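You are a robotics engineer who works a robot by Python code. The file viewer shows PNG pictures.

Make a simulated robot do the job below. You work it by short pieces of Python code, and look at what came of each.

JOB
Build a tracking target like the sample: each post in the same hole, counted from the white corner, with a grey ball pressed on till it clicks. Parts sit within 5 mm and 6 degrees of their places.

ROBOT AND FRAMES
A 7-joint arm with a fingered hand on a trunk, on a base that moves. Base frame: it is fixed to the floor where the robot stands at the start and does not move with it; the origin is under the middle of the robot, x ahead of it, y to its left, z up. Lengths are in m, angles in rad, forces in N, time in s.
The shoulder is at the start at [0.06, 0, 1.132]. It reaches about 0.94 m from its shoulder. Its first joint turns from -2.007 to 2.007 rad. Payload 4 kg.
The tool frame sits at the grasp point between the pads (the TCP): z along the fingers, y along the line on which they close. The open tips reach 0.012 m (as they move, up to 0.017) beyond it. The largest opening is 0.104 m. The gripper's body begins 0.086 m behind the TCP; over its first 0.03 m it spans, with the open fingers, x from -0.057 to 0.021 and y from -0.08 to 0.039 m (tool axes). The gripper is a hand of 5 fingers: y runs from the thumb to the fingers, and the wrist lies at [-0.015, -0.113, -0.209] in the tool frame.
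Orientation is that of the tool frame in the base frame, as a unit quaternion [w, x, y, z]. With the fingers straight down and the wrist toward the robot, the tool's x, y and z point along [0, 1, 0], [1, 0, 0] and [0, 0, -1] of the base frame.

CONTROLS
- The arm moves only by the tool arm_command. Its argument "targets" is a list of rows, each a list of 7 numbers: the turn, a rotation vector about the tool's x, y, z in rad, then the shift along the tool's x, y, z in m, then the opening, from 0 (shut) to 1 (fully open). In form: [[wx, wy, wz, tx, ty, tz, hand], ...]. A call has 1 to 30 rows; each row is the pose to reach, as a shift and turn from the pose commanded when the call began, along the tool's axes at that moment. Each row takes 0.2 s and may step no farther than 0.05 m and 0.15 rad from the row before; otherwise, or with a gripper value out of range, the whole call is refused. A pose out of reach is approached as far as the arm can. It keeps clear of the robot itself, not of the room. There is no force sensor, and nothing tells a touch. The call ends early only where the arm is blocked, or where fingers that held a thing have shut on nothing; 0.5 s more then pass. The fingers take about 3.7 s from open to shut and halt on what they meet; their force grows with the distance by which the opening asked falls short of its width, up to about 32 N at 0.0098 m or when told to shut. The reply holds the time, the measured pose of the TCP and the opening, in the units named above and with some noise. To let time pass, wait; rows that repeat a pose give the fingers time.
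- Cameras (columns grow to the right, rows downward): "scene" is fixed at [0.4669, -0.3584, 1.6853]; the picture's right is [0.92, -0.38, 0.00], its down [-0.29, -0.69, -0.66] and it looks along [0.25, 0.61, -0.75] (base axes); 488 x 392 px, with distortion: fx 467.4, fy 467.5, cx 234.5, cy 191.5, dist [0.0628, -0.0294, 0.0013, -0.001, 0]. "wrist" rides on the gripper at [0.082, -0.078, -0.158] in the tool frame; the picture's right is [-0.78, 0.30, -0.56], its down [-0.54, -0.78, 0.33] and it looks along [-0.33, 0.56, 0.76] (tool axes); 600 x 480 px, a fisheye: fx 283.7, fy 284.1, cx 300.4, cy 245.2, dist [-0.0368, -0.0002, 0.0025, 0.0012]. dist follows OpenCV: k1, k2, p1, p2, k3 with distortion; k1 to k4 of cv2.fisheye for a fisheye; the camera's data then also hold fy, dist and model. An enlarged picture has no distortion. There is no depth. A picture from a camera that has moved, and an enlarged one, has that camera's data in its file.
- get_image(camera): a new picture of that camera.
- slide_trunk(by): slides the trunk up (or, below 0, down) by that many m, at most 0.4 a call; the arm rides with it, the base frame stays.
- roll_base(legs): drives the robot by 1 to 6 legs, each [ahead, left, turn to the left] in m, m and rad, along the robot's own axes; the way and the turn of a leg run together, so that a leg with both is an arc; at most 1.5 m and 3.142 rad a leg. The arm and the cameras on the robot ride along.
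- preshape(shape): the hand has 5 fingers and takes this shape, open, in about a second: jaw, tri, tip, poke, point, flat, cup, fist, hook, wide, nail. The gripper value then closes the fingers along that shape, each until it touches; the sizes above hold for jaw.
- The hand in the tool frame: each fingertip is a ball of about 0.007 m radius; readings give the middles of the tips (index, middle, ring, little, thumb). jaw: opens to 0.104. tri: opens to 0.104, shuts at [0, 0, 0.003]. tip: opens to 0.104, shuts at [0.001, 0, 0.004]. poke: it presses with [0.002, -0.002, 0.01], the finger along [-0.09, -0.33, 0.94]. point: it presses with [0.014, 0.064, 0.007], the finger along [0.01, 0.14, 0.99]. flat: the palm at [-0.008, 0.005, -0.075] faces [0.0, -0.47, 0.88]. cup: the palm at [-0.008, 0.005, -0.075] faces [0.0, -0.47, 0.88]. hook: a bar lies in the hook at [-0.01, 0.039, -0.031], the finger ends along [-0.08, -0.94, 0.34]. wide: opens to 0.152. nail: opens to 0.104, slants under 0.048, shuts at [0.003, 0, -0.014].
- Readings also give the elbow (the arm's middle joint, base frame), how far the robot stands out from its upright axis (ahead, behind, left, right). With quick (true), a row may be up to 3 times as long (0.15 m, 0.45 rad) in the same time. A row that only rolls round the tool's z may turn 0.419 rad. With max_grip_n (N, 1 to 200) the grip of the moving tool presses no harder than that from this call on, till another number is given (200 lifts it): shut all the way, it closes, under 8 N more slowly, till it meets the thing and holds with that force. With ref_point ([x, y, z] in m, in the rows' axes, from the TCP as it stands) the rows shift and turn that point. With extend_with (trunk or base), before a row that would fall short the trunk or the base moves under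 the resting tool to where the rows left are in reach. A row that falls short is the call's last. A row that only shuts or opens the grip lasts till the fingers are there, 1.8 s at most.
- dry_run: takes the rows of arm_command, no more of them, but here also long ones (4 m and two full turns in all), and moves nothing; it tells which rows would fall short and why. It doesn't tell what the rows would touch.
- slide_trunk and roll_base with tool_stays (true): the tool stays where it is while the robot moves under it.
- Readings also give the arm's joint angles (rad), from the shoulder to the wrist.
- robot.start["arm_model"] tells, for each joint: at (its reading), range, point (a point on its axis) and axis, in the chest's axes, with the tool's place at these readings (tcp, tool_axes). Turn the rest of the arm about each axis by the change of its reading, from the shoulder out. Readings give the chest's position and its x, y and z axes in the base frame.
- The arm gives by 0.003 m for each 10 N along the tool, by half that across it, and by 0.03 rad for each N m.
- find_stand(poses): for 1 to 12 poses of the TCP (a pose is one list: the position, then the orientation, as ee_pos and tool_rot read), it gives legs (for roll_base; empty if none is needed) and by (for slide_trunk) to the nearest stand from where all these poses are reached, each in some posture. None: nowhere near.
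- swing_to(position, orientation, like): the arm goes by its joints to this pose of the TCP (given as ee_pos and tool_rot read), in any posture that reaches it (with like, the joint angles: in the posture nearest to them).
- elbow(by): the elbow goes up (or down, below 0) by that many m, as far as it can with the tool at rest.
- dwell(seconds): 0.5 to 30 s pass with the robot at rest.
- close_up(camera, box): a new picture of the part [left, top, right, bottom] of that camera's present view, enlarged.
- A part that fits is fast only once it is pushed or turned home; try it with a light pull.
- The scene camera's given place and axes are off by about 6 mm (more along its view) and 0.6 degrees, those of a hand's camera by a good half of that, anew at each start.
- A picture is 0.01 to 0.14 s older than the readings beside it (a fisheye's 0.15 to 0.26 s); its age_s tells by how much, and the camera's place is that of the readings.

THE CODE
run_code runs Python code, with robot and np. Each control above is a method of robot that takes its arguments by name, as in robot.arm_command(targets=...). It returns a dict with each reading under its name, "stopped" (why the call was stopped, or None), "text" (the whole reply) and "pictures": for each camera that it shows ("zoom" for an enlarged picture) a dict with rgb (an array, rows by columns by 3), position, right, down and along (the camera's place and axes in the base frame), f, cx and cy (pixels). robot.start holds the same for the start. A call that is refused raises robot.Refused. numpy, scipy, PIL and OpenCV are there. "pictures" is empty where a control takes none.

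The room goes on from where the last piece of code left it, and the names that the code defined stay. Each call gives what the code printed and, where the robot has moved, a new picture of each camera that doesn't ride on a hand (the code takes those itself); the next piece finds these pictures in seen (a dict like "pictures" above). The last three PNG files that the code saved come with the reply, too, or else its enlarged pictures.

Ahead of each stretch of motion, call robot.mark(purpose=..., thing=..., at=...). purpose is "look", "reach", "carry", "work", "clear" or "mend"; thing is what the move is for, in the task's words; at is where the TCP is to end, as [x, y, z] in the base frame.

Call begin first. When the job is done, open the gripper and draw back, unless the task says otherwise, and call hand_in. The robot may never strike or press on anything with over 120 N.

Request:
begin()

```text
The code runs in /workdir/runs/start0.
time_s: 0.0
ee_pos: [0.5158, 0.4217, 1.0676]
tool_rot: [0.0, 0.707, 0.707, 0.0]
width: 0.1037
shape: jaw
fingertips: [[0.0067, 0.0577, 0.0022], [-0.0116, 0.0596, 0.0047], [-0.0277, 0.0588, -0.0006], [-0.0428, 0.0569, -0.0189], [0.0003, -0.0593, 0.0024]]
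joint angles: [-1.326, 0.745, -0.752, 1.344, 0.024, 0.737, 0.827]
elbow: [0.1142, 0.2297, 1.3895]
trunk travel left (down, up): [-0.712, 0.278]
robot x, y, heading: [-0.0001, -0.0005, -0.001]
stands out: [0.591, 0.276, 0.466, 0.276]
chest position: [0.0007, 0.0031, 1.1304]
chest axes: [[1.0, 0.0, -0.001], [0.0, 1.0, -0.0022], [0.001, 0.0022, 1.0]]
at 0 s; pictures: scene
```

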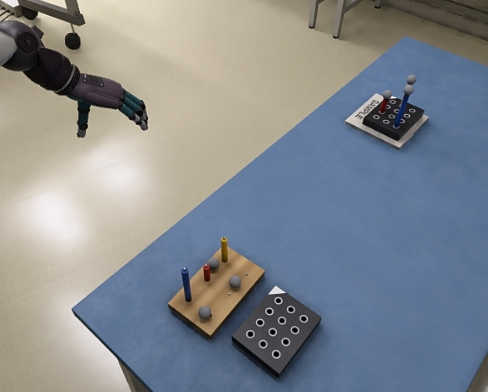

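```python
from PIL import Image
import json
print({k:v for k,v in robot.start.items() if k not in('pictures','text')})
p=robot.start['pictures']['scene']
print({k:v for k,v in p.items() if k!='rgb'})
Z={}
for n,b in dict(sample=[340,65,440,155],tray=[160,228,275,343],plate=[225,280,330,385]).items():
    r=robot.close_up(camera='scene',box=b)
    Z[n]=r['pictures']['zoom']
    print({k:(v if k!='rgb' else v.shape) for k,v in Z[n].items()})
    Image.fromarray(Z[n]['rgb']).save(n+'.png')
```

```text
{'stopped': None, 'time_s': 0.0, 'ee_pos': [0.5158, 0.4217, 1.0676], 'tool_rot': [0.0, 0.707, 0.707, 0.0], 'width': 0.1037, 'shape': 'jaw', 'fingertips': [[0.0067, 0.0577, 0.0022], [-0.0116, 0.0596, 0.0047], [-0.0277, 0.0588, -0.0006], [-0.0428, 0.0569, -0.0189], [0.0003, -0.0593, 0.0024]], 'joint angles': [-1.326, 0.745, -0.752, 1.344, 0.024, 0.737, 0.827], 'elbow': [0.1142, 0.2297, 1.3895], 'trunk travel left (down, up)': [-0.712, 0.278], 'robot x, y, heading': [-0.0001, -0.0005, -0.001], 'stands out': [0.591, 0.276, 0.466, 0.276], 'chest position': [0.0007, 0.0031, 1.1304], 'chest axes': [[1.0, 0.0, -0.001], [0.0, 1.0, -0.0022], [0.001, 0.0022, 1.0]], 'arm_model': {'at': [-1.32697, 0.74508, -0.75189, 1.34338, 0.02391, 0.73618, 0.82798], 'range': [[-1.95477, 1.95477], [-0.31416, 2.70526], [-2.56563, 2.56563], [0.03491, 2.6529], [-2.86234, 2.86234], [-2.00713, 2.00713], [-3.00197, 3.00197]], 'point': [[0.059, -0.0023, -0.0998], [0.0589, -0.0025, 0.0002], [0.076, 0.0664, 0.0775], [0.1159, 0.2272, 0.258], [0.2066, 0.2827, 0.2227], [0.3992, 0.4008, 0.1478], [0.4414, 0.401, 0.092]], 'axis': [[0.001, 0.0022, -1.0], [-0.9704, 0.2415, -0.0004], [0.163, 0.6563, 0.7367], [-0.587, 0.6646, -0.4622], [0.8093, 0.4959, -0.3149], [-0.5873, 0.6778, -0.4422], [0.6037, 0.003, -0.7972]], 'slides':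 [False, False, False, False, False, False, False], 'tcp': [0.5131, 0.4165, -0.0611], 'tool_axes': [[-0.0002, 1.0, 0.0036], [1.0, 0.0002, 0.0024], [0.0024, 0.0036, -1.0]]}}
{'position': array([ 0.4669, -0.3584,  1.6853]), 'right': array([ 0.9244, -0.3814,  0.    ]), 'down': array([-0.2868, -0.695 , -0.6593]), 'along': array([ 0.2515,  0.6095, -0.7519]), 'f': 467.4, 'cx': 234.5, 'cy': 191.5, 'fy': 467.5, 'dist': array([ 0.0628, -0.0294,  0.0013, -0.001 ,  0.    ]), 'model': 'radial', 'age_s': 0.029}
{'position': array([ 0.4669, -0.3584,  1.6853]), 'right': array([ 0.9244, -0.3814,  0.    ]), 'down': array([-0.2868, -0.695 , -0.6593]), 'along': array([ 0.2515,  0.6095, -0.7519]), 'f': 2044.9, 'cx': -431.0, 'cy': 550.3, 'age_s': 0.029, 'rgb': (392, 488, 3)}
{'position': array([ 0.4669, -0.3584,  1.6853]), 'right': array([ 0.9244, -0.3814,  0.    ]), 'down': array([-0.2868, -0.695 , -0.6593]), 'along': array([ 0.2515,  0.6095, -0.7519]), 'f': 1606.5, 'cx': 301.9, 'cy': -125.1, 'age_s': 0.029, 'rgb': (392, 488, 3)}
{'position': array([ 0.4669, -0.3584,  1.6853]), 'right': array([ 0.9244, -0.3814,  0.    ]), 'down': array([-0.2868, -0.695 , -0.6593]), 'along': array([ 0.2515,  0.6095, -0.7519]), 'f': 1772.7, 'cx': 81.5, 'cy': -334.0, 'age_s': 0.029, 'rgb': (392, 488, 3)}
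at 0 s; pictures: sample.png, tray.png, plate.png
```

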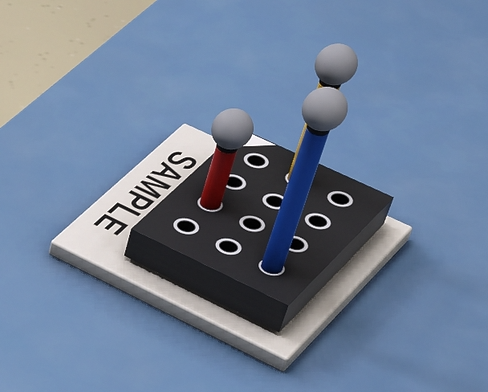

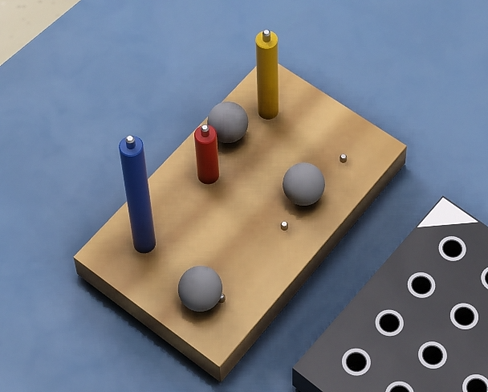

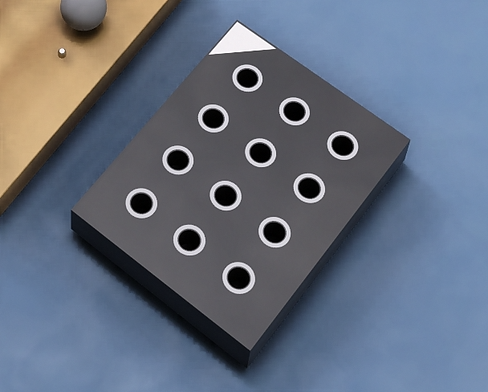

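```python
import cv2
def zoom(cam,box,name=None,scale=2):
    r=robot.close_up(camera=cam,box=box)
    z=r['pictures']['zoom']
    if name:
        im=Image.fromarray(z['rgb']); im=im.resize((im.width*scale,im.height*scale),Image.BICUBIC); im.save(name+'.png')
    return z
Z['s2']=zoom('scene',[355,70,435,145],'s2')
Z['t2']=zoom('scene',[175,230,260,325],'t2')
r=robot.get_image(camera='wrist'); W0=r['pictures']['wrist']
print({k:(v if k!='rgb' else v.shape) for k,v in W0.items()})
Image.fromarray(W0['rgb']).resize((1200,960),Image.BICUBIC).save('w0.png')
for n in('s2','t2'): print({k:(v if k!='rgb' else v.shape) for k,v in Z[n].items()})
```

```text
{'position': array([0.4371, 0.5037, 1.2261]), 'right': array([ 0.2953, -0.7764,  0.5568]), 'down': array([-0.7774, -0.5341, -0.3325]), 'along': array([ 0.5555, -0.3346, -0.7613]), 'f': 283.7, 'cx': 300.4, 'cy': 245.2, 'fy': 284.1, 'dist': array([-0.0368, -0.0002,  0.0025,  0.0012]), 'model': 'fisheye', 'age_s': 0.209, 'rgb': (480, 600, 3)}
{'position': array([ 0.4669, -0.3584,  1.6853]), 'right': array([ 0.9244, -0.3814,  0.    ]), 'down': array([-0.2868, -0.695 , -0.6593]), 'along': array([ 0.2515,  0.6095, -0.7519]), 'f': 2453.5, 'cx': -591.9, 'cy': 633.7, 'age_s': 0.029, 'rgb': (392, 488, 3)}
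{'position': array([ 0.4669, -0.3584,  1.6853]), 'right': array([ 0.9244, -0.3814,  0.    ]), 'down': array([-0.2868, -0.695 , -0.6593]), 'along': array([ 0.2515,  0.6095, -0.7519]), 'f': 1942.5, 'cx': 314.3, 'cy': -159.8, 'age_s': 0.029, 'rgb': (392, 488, 3)}
at 0 s; pictures: s2.png, t2.png, w0.png
```

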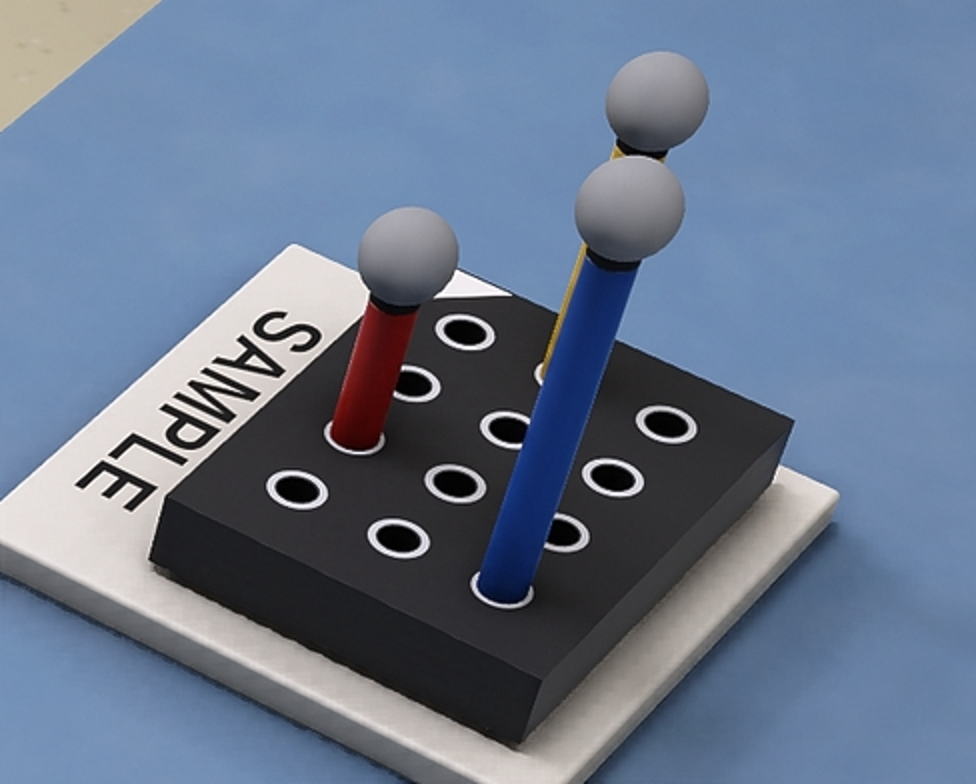

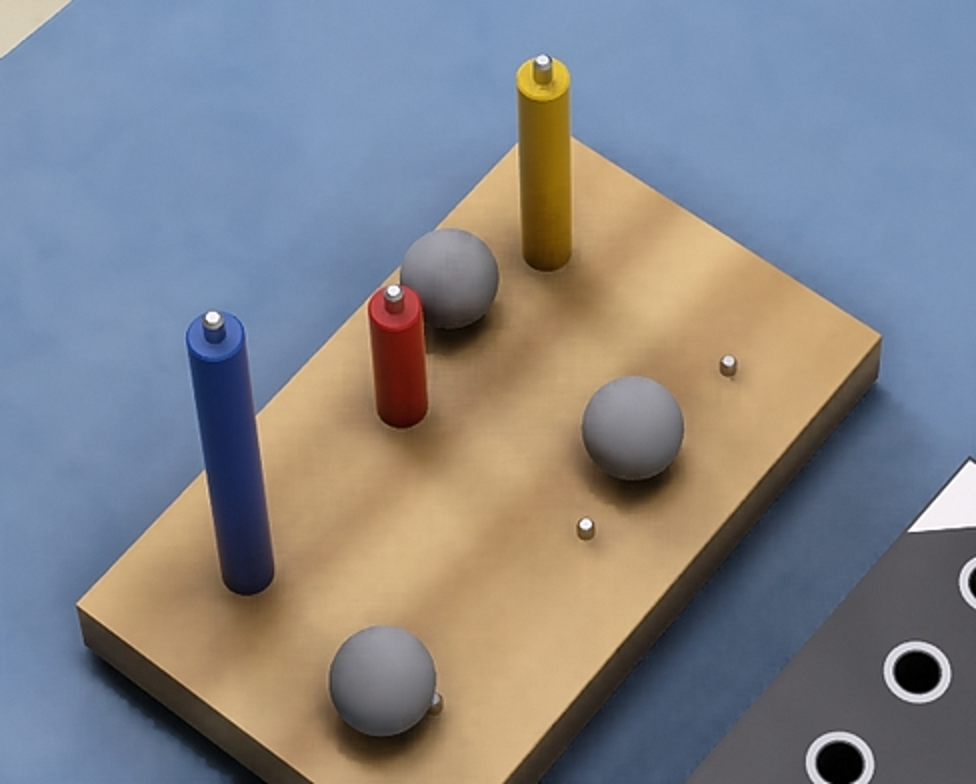

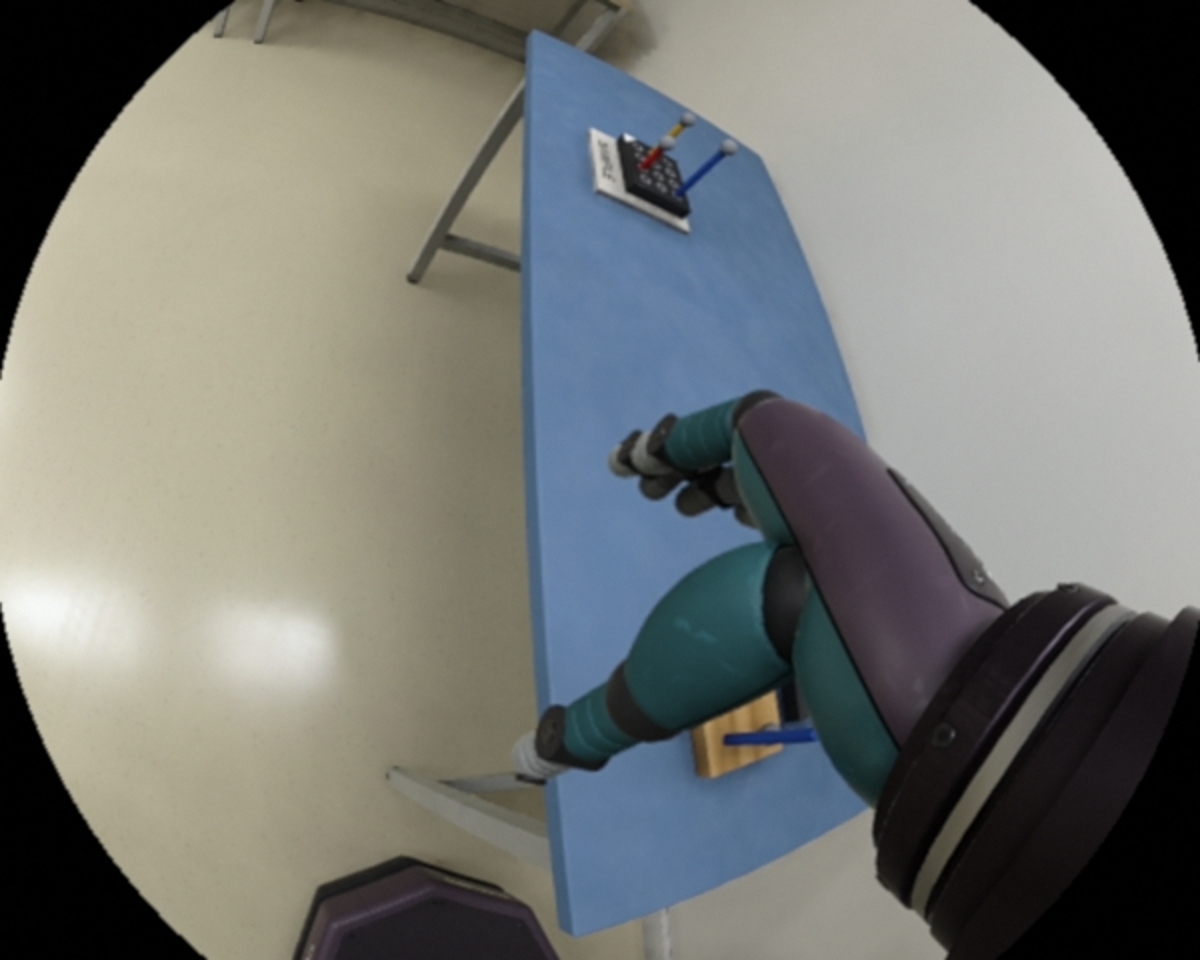

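```python
Z['ws']=zoom('wrist',[285,45,385,125],'ws')
Z['wt']=zoom('wrist',[330,320,430,400],'wt')
Z['t3']=zoom('scene',[180,275,260,340],'t3')
for n in('ws','wt','t3'): print({k:(v if k!='rgb' else v.shape) for k,v in Z[n].items()})
```

```text
{'position': array([0.4371, 0.5037, 1.2261]), 'right': array([ 0.2953, -0.7764,  0.5568]), 'down': array([-0.7774, -0.5341, -0.3325]), 'along': array([ 0.5555, -0.3346, -0.7613]), 'f': 1302.4, 'cx': 91.6, 'cy': 1191.8, 'age_s': 0.209, 'rgb': (600, 600, 3)}
{'position': array([0.4371, 0.5037, 1.2261]), 'right': array([ 0.2953, -0.7764,  0.5568]), 'down': array([-0.7774, -0.5341, -0.3325]), 'along': array([ 0.5555, -0.3346, -0.7613]), 'f': 1301.1, 'cx': -140.3, 'cy': -318.1, 'age_s': 0.209, 'rgb': (600, 600, 3)}
{'position': array([ 0.4669, -0.3584,  1.6853]), 'right': array([ 0.9244, -0.3814,  0.    ]), 'down': array([-0.2868, -0.695 , -0.6593]), 'along': array([ 0.2515,  0.6095, -0.7519]), 'f': 2848.7, 'cx': 331.9, 'cy': -506.9, 'age_s': 0.029, 'rgb': (392, 488, 3)}
at 0 s; pictures: ws.png, wt.png, t3.png
```

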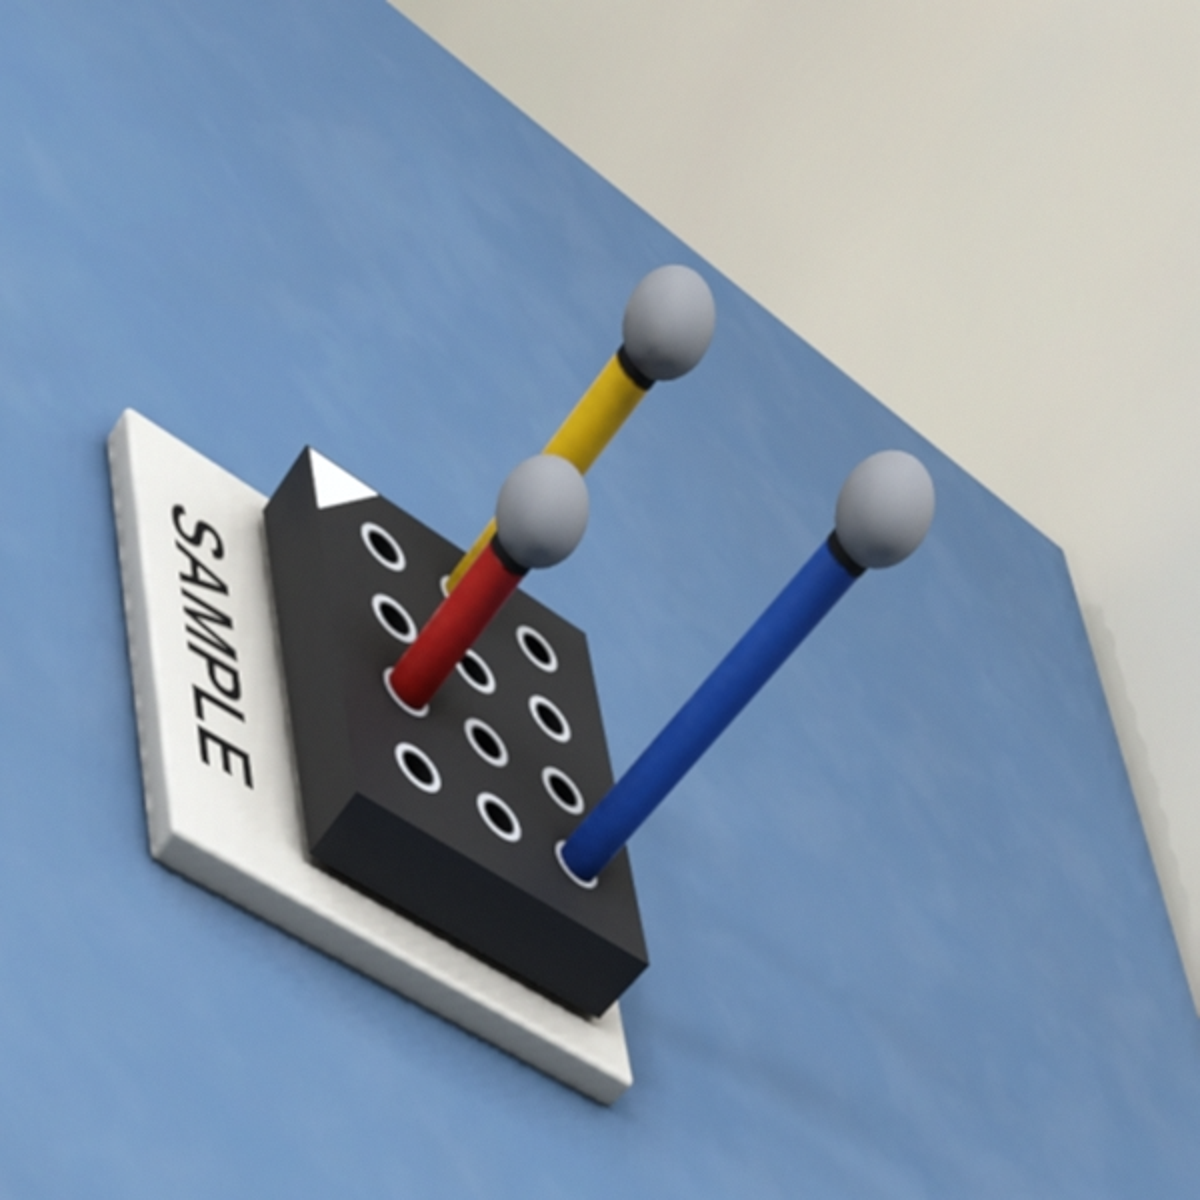

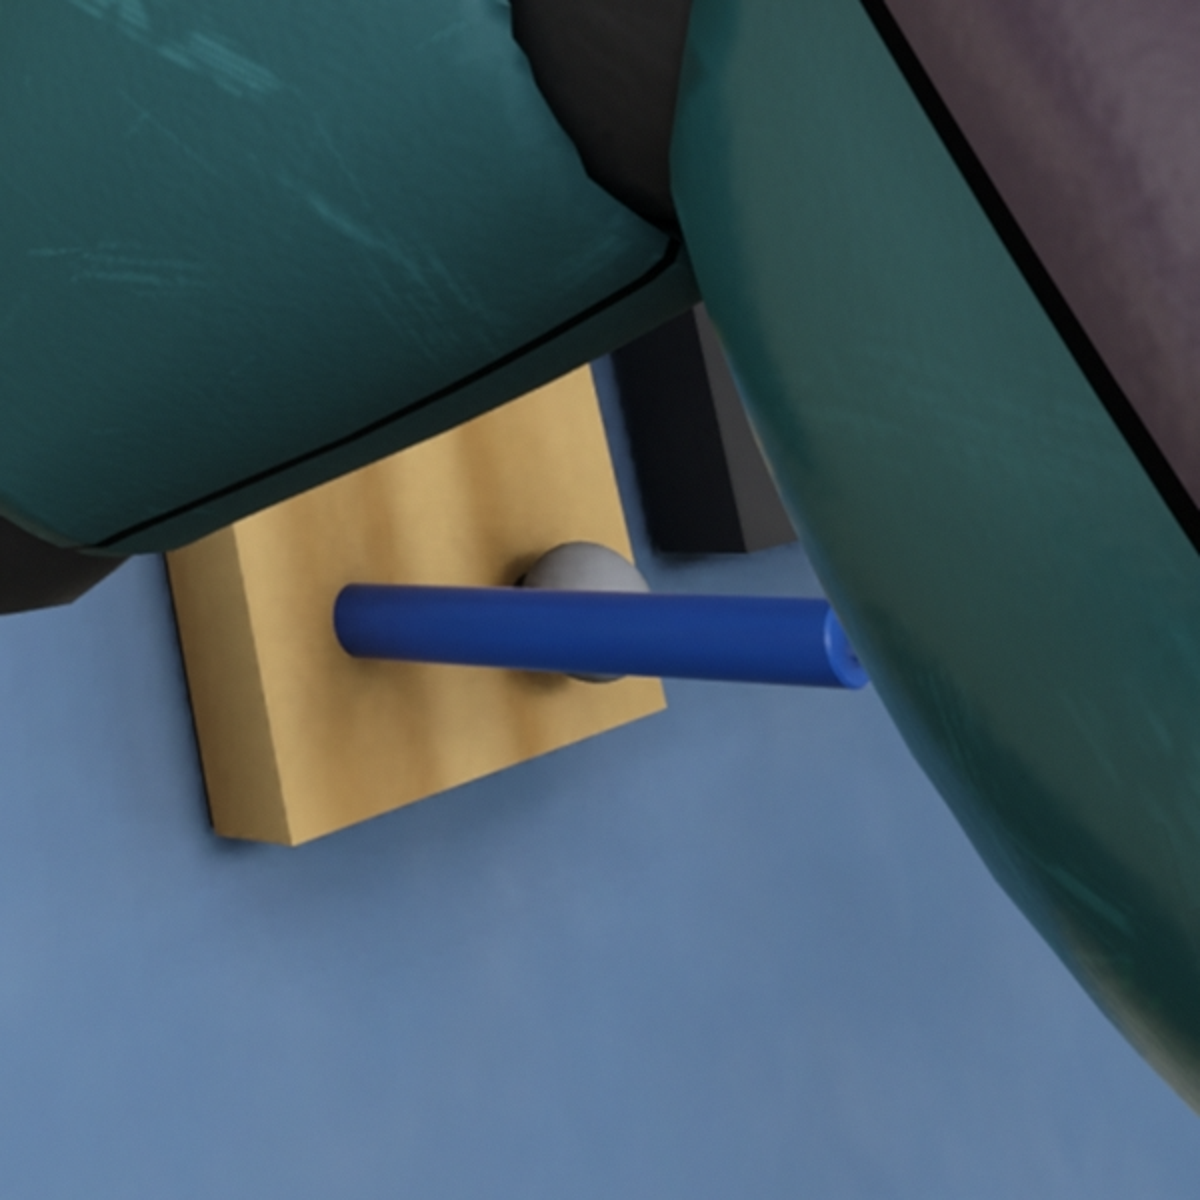

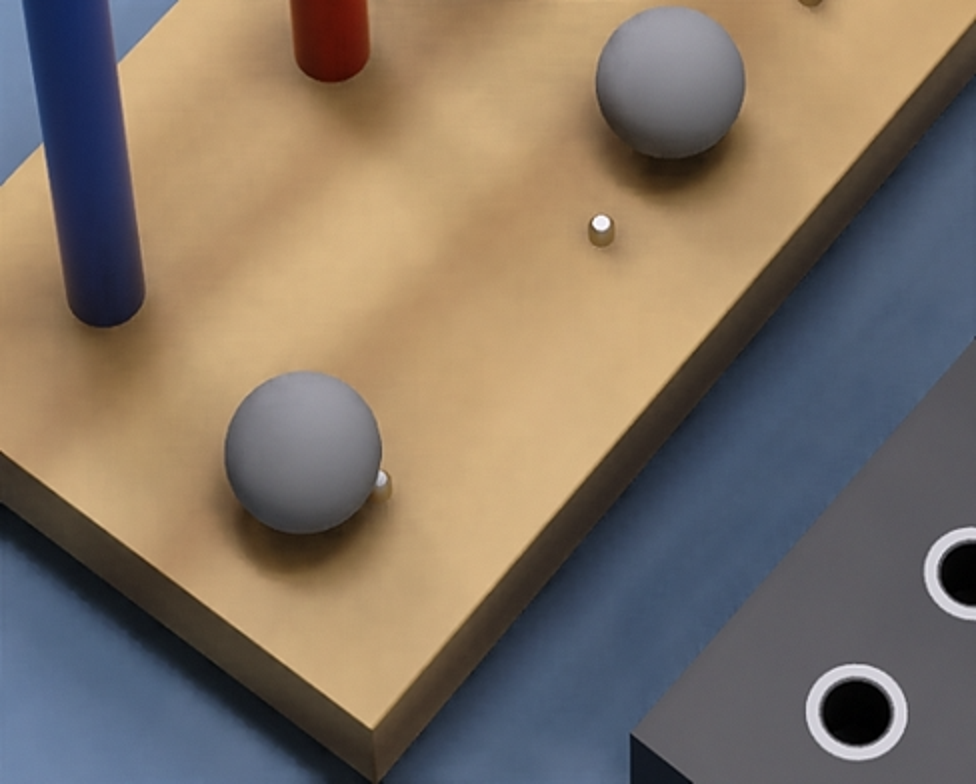

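```python
from scipy.spatial.transform import Rotation as Rot
from scipy.optimize import least_squares
np.set_printoptions(precision=4,suppress=True,linewidth=150)
def ray(c,u,v,s=1):
    u=(u+.5)/s-.5; v=(v+.5)/s-.5
    if 'dist' in c and c.get('model'):
        K=np.array([[c['f'],0,c['cx']],[0,c['fy'],c['cy']],[0,0,1.]])
        pt=np.array([[[u,v]]],float)
        x,y=(cv2.fisheye.undistortPoints(pt,K,np.array(c['dist'])) if c['model']=='fisheye' else cv2.undistortPoints(pt,K,np.array(c['dist'])))[0,0]
    else: x=(u-c['cx'])/c['f']; y=(v-c['cy'])/c['f']
    d=np.array(c['along'])+x*np.array(c['right'])+y*np.array(c['down'])
    return np.array(c['position']),d/np.linalg.norm(d)
def tri(rs):
    A=np.zeros((3,3));b=np.zeros(3)
    for o,d in rs:
        M=np.eye(3)-np.outer(d,d);A+=M;b+=M@o
    P=np.linalg.solve(A,b)
    return P,[round(float(np.linalg.norm(np.cross(P-o,d))),4) for o,d in rs]
def onz(r,z): o,d=r; return o+d*(z-o[2])/d[2]
def proj(c,P,s=1):
    q=np.array(P)-c['position']; x,y,z=q@c['right'],q@c['down'],q@c['along']
    if c.get('model'):
        K=np.array([[c['f'],0,c['cx']],[0,c['fy'],c['cy']],[0,0,1.]])
        pt=np.array([[[x,y,z]]],float)
        uv=(cv2.fisheye.projectPoints(pt,np.zeros(3),np.zeros(3),K,np.array(c['dist'])) if c['model']=='fisheye' else cv2.projectPoints(pt,np.zeros(3),np.zeros(3),K,np.array(c['dist'])))[0][0,0]
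    else: uv=np.array([c['f']*x/z+c['cx'],c['f']*y/z+c['cy']])
    return (uv+.5)*s-.5
for n,a,b in [('h00',(465,331),(383,547)),('h30',(297,490),(418,767)),('h31',(398,538),(499,816)),('h02',(666,424),(537,648)),('h12',(613,478),(550,718)),('h21',(455,483),(486,742)),
  ('rb',(408,256),(542,511)),('yb',(657,101),(669,322)),('bb',(629,207),(885,509)),('c',(541,680),(648,964)),('c2',(165,497),(357,792)),('c2b',(149,559),(309,856))]:
    print(n,*tri([ray(Z['s2'],*a,2),ray(Z['ws'],*b,2)]))
print('traycorner',*tri([ray(Z['t2'],77,605,2),ray(Z['wt'],293,845,2)]))
print('traycorner b',*tri([ray(Z['t2'],84,645,2),ray(Z['wt'],216,835,2)]))
print('traycorner2',*tri([ray(Z['t3'],373,728,2),ray(Z['wt'],666,707,2)]))
print('platecorner',*tri([ray(Z['t3'],631,733,2),ray(Z['wt'],747,552,2)]))
print('blue top',*tri([ray(Z['t2'],215,335,2),ray(Z['wt'],850,645,2)]))
print('blue bot',*tri([ray(Z['t2'],248,572,2),ray(Z['wt'],355,620,2)]))
```

```text
h00 [1.3129 0.4851 0.8393] [0.0108, 0.0108]
h30 [1.231  0.4443 0.8394] [0.0105, 0.0105]
h31 [1.2445 0.4169 0.8396] [0.0104, 0.0104]
h02 [1.3401 0.4302 0.8393] [0.0109, 0.0109]
h12 [1.3129 0.4165 0.8393] [0.0108, 0.0108]
h21 [1.2719 0.4305 0.8394] [0.0105, 0.0105]
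rb [1.2576 0.4578 0.8996] [0.0105, 0.0105]
yb [1.3253 0.4575 0.9305] [0.0108, 0.0108]
bb [1.2565 0.3894 0.9618] [0.0099, 0.0099]
c [1.2468 0.3556 0.8389] [0.0102, 0.0102]
c2 [1.1969 0.4555 0.8389] [0.0104, 0.0104]
c2b [1.1973 0.4555 0.8164] [0.0099, 0.0099]
traycorner [0.5195 0.1131 0.8266] [0.0035, 0.0035]
traycorner b [0.5192 0.1131 0.8064] [0.0037, 0.0037]
traycorner2 [0.5757 0.0172 0.8277] [0.004, 0.004]
platecorner [ 0.6131 -0.0001  0.8309] [0.0045, 0.0045]
blue top [0.5615 0.1061 0.9351] [0.0036, 0.0036]
blue bot [0.5613 0.1062 0.8264] [0.0041, 0.0041]
at 0 s; pictures: none, as the robot has not moved
```

```python
zt=0.8265
for n,uv,z in [('blue top',(215,335),zt+.105),('red top',(396,306),zt+.045),('yel top',(543,78),zt+.075),('blue bot',(248,572),zt),('red bot',(401,407),zt),('yel bot',(547,250),zt),
  ('ballA',(450,278),zt+.015),('ballB',(633,428),zt+.015),('ballC',(383,680),zt+.015),('pin1',(728,370),zt),('pin2',(585,533),zt),('pin3',(435,707),zt),('c1',(77,605),zt),('c2',(881,336),zt)]:
    print(n,onz(ray(Z['t2'],*uv,2),z))
for n,uv in [('00',(247,77)),('red',(177,160)),('yel',(294,111)),('blue',(238,277)),('30',(141,203)),('02',(342,145))]:
    print(n,onz(ray(Z['plate'],*uv),0.831))
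Z['h1']=zoom('scene',[60,65,160,145],'h1')
Z['h2']=zoom('wrist',[240,180,440,400],'h2')
Z['h3']=zoom('scene',[0,0,170,150],'h3')
for i in range(3):
    r=robot.get_image(camera='wrist'); print({k:v for k,v in r.items() if k not in('pictures','text')}, r['pictures']['wrist']['position'])
```

```text
blue top [0.5583 0.1073 0.9315]
red top [0.6091 0.1354 0.8715]
yel top [0.6599 0.1648 0.9015]
blue bot [0.5573 0.1052 0.8265]
red bot [0.6078 0.1342 0.8265]
yel bot [0.6592 0.1636 0.8265]
ballA [0.6299 0.1561 0.8415]
ballB [0.6563 0.0982 0.8415]
ballC [0.576  0.0582 0.8415]
pin1 [0.6885 0.1126 0.8265]
pin2 [0.6375 0.0836 0.8265]
pin3 [0.5871 0.0543 0.8265]
c1 [0.516  0.1126 0.8265]
c2 [0.7287 0.1069 0.8265]
00 [0.7231 0.0313 0.831 ]
red [0.669  0.0025 0.831 ]
yel [0.7372 0.0041 0.831 ]
blue [ 0.6713 -0.065   0.831 ]
30 [ 0.6425 -0.0117  0.831 ]
02 [ 0.7515 -0.0225  0.831 ]
{'stopped': None, 'taken': ''} [0.4371 0.5037 1.2261]
{'stopped': None, 'taken': ''} [0.4371 0.5037 1.2261]
{'stopped': None, 'taken': ''} [0.4371 0.5037 1.2261]
at 0 s; pictures: h1.png, h2.png, h3.png
```

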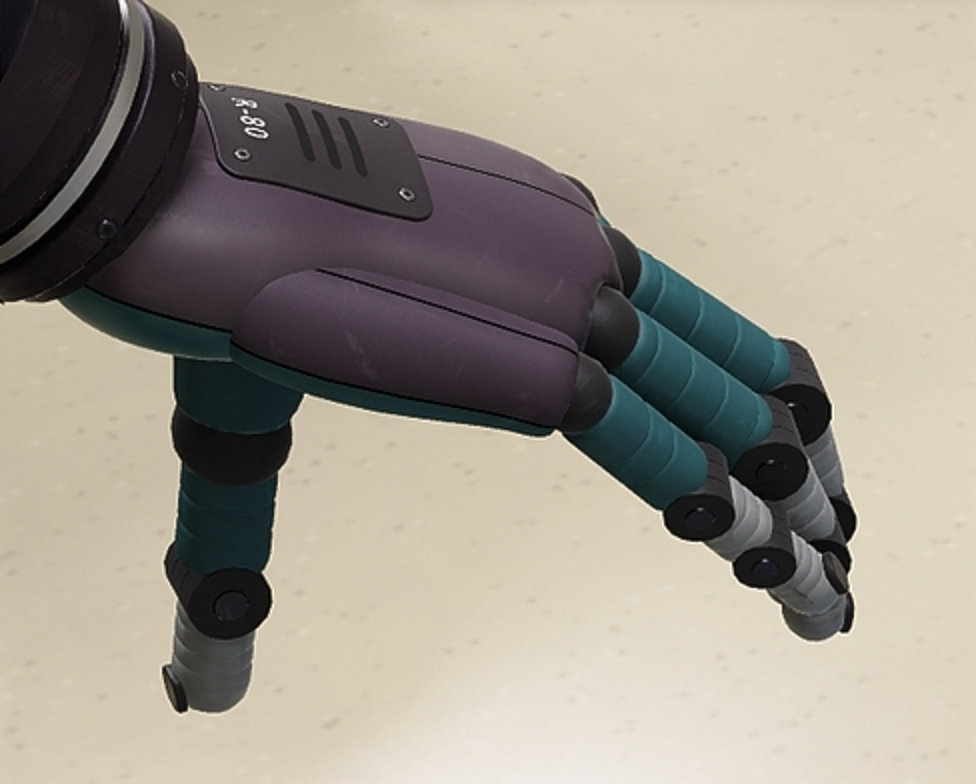

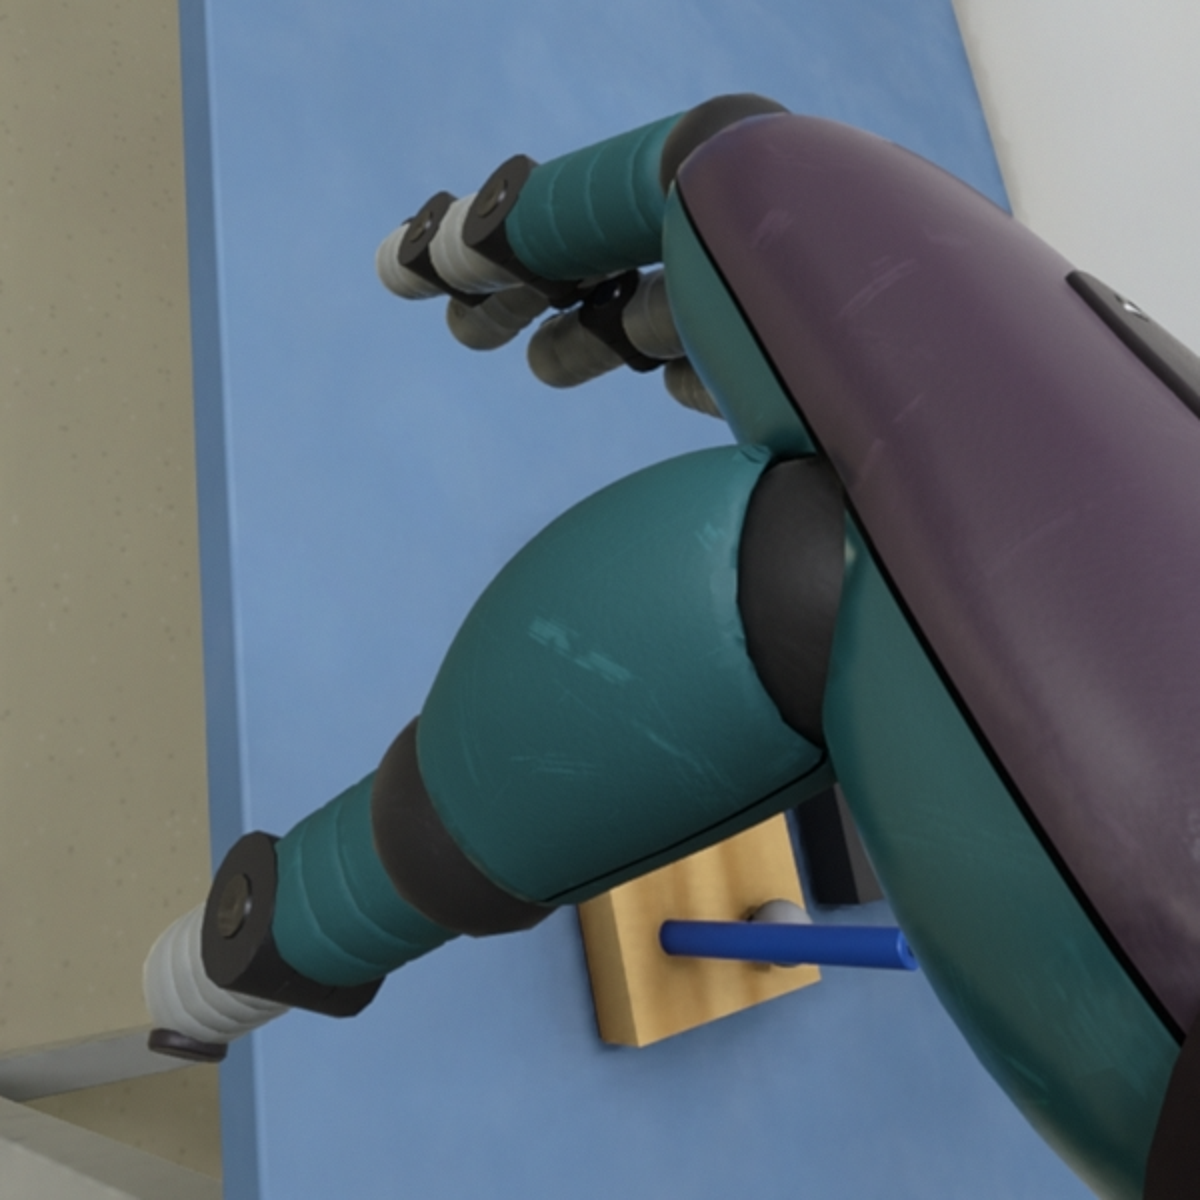

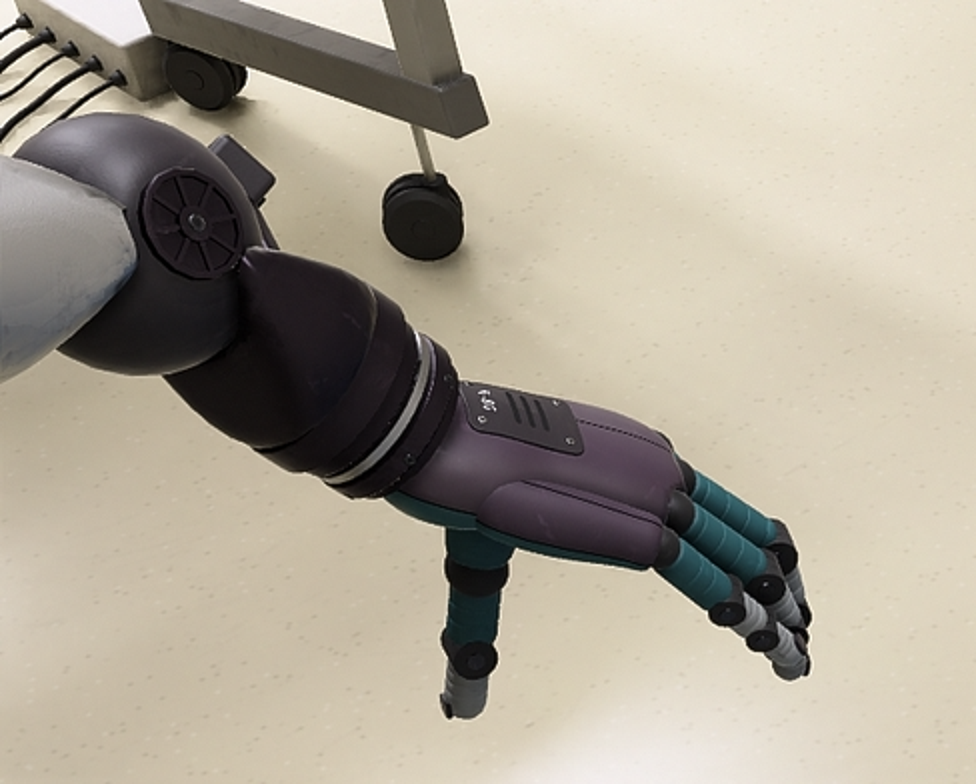

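```python
def Rq(q): return Rot.from_quat([q[1],q[2],q[3],q[0]]).as_matrix()
def qR(R): x,y,z,w=Rot.from_matrix(R).as_quat(); return [w,x,y,z]
R0=np.array([[0,1,0],[1,0,0],[0,0,-1.]])
p0=np.array(robot.start['ee_pos'])
for t in robot.start['fingertips']:
    P=p0+R0@np.array(t); print(proj(Z['h1'],P,2),proj(Z['h2'],P,2))
th=proj(Z['h1'],p0+R0@np.array([0,-.06,.002]),2); off=th-np.array([211,677])
print(off)
def ontoolx(uv,x):
    o,d=ray(Z['h1'],*(np.array(uv)+off),2); o=R0.T@(o-p0); d=R0.T@d
    return o+d*(x-o[0])/d[0]
for uv in [(60,300),(130,345),(230,360),(330,400),(450,425),(550,437),(590,395),(700,517),(765,567)]:
    print(uv,ontoolx(uv,-.045),ontoolx(uv,-.052))
for uv in [(230,440),(230,605),(175,380),(300,400)]: print(uv,ontoolx(uv,0))
def Ryaw(psi,tilt=0):
    return Rot.from_euler('z',psi,degrees=True).as_matrix()@R0@Rot.from_euler('y',-tilt,degrees=True).as_matrix()
print(Ryaw(0,15))
cmd=dict(p=p0.copy(),R=R0.copy(),g=1.0)
def row(p,R,g):
    return list(Rot.from_matrix(cmd['R'].T@R).as_rotvec())+list(cmd['R'].T@(np.array(p)-cmd['p']))+[float(g)]
for psi in(-20,):
    rows=[row(p,Ryaw(psi,t),.4) for p,t in [([.608,.135,1.0],0),([.608,.135,.865],0),([.608,.135,.95],0),([.669,.002,.9],0),([.669,.002,.865],0),([.656,.098,.845],15),([.737,.004,.89],0),([.671,-.065,.93],0),([.671,-.065,.98],15)]]
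    print(robot.dry_run(targets=rows)['text'])
```

```text
[749.2123 440.4761] [413.5631 256.9522]
[782.1461 499.0546] [484.3082 309.3672]
[794.7157 526.4881] [566.302  349.8665]
[791.6274 503.4246] [696.3173 370.4528]
[198.9052 598.742 ] [200.2488 973.1818]
[-15.7556 -77.9947]
(60, 300) [-0.045  -0.0641 -0.123 ] [-0.052  -0.064  -0.1277]
(130, 345) [-0.045  -0.055  -0.1106] [-0.052  -0.0549 -0.1155]
(230, 360) [-0.045  -0.039  -0.1027] [-0.052  -0.0391 -0.1076]
(330, 400) [-0.045  -0.0238 -0.0893] [-0.052  -0.024  -0.0943]
(450, 425) [-0.045  -0.0038 -0.0776] [-0.052  -0.0042 -0.0827]
(550, 437) [-0.045   0.0137 -0.0696] [-0.052   0.0131 -0.0748]
(590, 395) [-0.045   0.0228 -0.0768] [-0.052   0.0221 -0.082 ]
(700, 517) [-0.045   0.0383 -0.0427] [-0.052   0.0375 -0.0481]
(765, 567) [-0.045   0.0489 -0.0268] [-0.052   0.0479 -0.0324]
(230, 440) [ 0.     -0.0427 -0.0532]
(230, 605) [ 0.     -0.0521 -0.0144]
(175, 380) [ 0.     -0.0493 -0.0696]
(300, 400) [ 0.     -0.0278 -0.0585]
[[ 0.      1.      0.    ]
 [ 0.9659  0.     -0.2588]
 [-0.2588  0.     -0.9659]]
every row is in reach
fingertips at the last pose, as now bent (base frame): [[0.726, -0.082, 0.976], [0.721, -0.098, 0.98], [0.716, -0.112, 0.988], [0.711, -0.12, 1.01], [0.614, -0.047, 0.979]]
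at 0 s; pictures: scene
```

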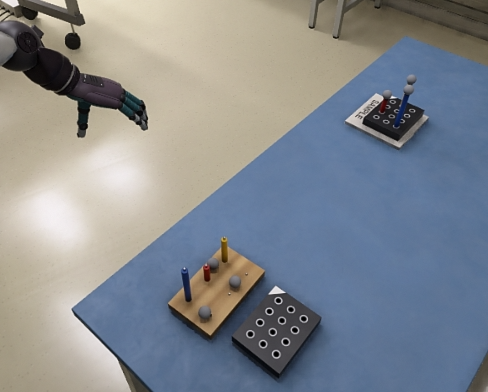

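```python
from scipy.spatial.transform import Slerp
LOG=[]
def report(r):
    global last
    last=r
    R=Rq(r['tool_rot'])
    LOG.append(dict(cmd={k:np.copy(v) for k,v in cmd.items()},r={k:v for k,v in r.items() if k!='pictures'}))
    print('t',r['time_s'],'stopped',r['stopped'],'pos',r['ee_pos'],'err mm',(np.array(r['ee_pos'])-cmd['p'])*1e3,'roterr deg',np.degrees(Rot.from_matrix(R@cmd['R'].T).as_rotvec()),'w',r['width'])
    print(' tips',r['fingertips'],'q',r['joint angles'])
def path(wps,step=.035,astep=.12):
    # wps: list of (p,R,g[,step or -n rows]); None keeps
    rows=[];p,R,g=cmd['p'],cmd['R'],cmd['g']
    for w in wps:
        p1=p if w[0] is None else np.array(w[0],float);R1=R if w[1] is None else w[1];g1=g if w[2] is None else w[2]
        st=w[3] if len(w)>3 else step
        rv=Rot.from_matrix(R.T@R1).as_rotvec()
        n=int(-st) if st<0 else max(1,int(np.ceil(np.linalg.norm(p1-p)/st-1e-9)),int(np.ceil(np.linalg.norm(rv)/astep)))
        for i in range(1,n+1):
            s=i/n; rows.append(row(p+(p1-p)*s,R@Rot.from_rotvec(rv*s).as_matrix(),g+(g1-g)*s))
        p,R,g=p1,R1,g1
    return rows,p,R,g
def go(wps,step=.035,**kw):
    rows,p,R,g=path(wps,step)
    r=robot.arm_command(targets=[[float(x) for x in q] for q in rows],**kw)
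    cmd.update(p=p,R=R,g=g)
    report(r)
    if r['stopped']: print(r['text'])
    return r
def wrist(name=None):
    w=robot.get_image(camera='wrist')['pictures']['wrist']
    if name: Image.fromarray(w['rgb']).resize((1200,960),Image.BICUBIC).save(name+'.png')
    return w
def zat(cam,P,half,name=None,scale=2):
    c=robot.get_image(camera=cam)['pictures'][cam]
    u,v=proj(c,P); H,W=c['rgb'].shape[:2]
    hv=half if cam=='wrist' else half*.8
    u=np.clip(u,half,W-half); v=np.clip(v,hv,H-hv)
    return zoom(cam,[int(round(u-half)),int(round(v-hv)),int(round(u+half)),int(round(v+hv))],name,scale)
robot.mark(purpose='reach',thing='red post',at=[.608,.135,.865])
go([([.575,.238,1.02],Ryaw(-13),.6)])
W1=wrist('w1')
Z['a_pl']=zat('wrist',[.70,-.015,.83],50,'a_pl')
Z['a_tr']=zat('wrist',[.62,.11,.85],80,'a_tr')
```

```text
t 1.9 stopped None pos [0.5737, 0.2382, 1.0187] err mm [-1.3  0.2 -1.3] roterr deg [ 0.1609 -0.0183  0.1765] w 0.0676
 tips [[0.0062, 0.0468, 0.004], [-0.0112, 0.0392, 0.0042], [-0.0272, 0.039, 0.0004], [-0.0419, 0.0402, -0.0121], [0.0004, -0.0385, 0.0027]] q [-1.105, 0.681, -0.778, 1.639, 0.042, 0.487, 0.763]
at 2 s; pictures: scene, w1.png, a_pl.png, a_tr.png
```

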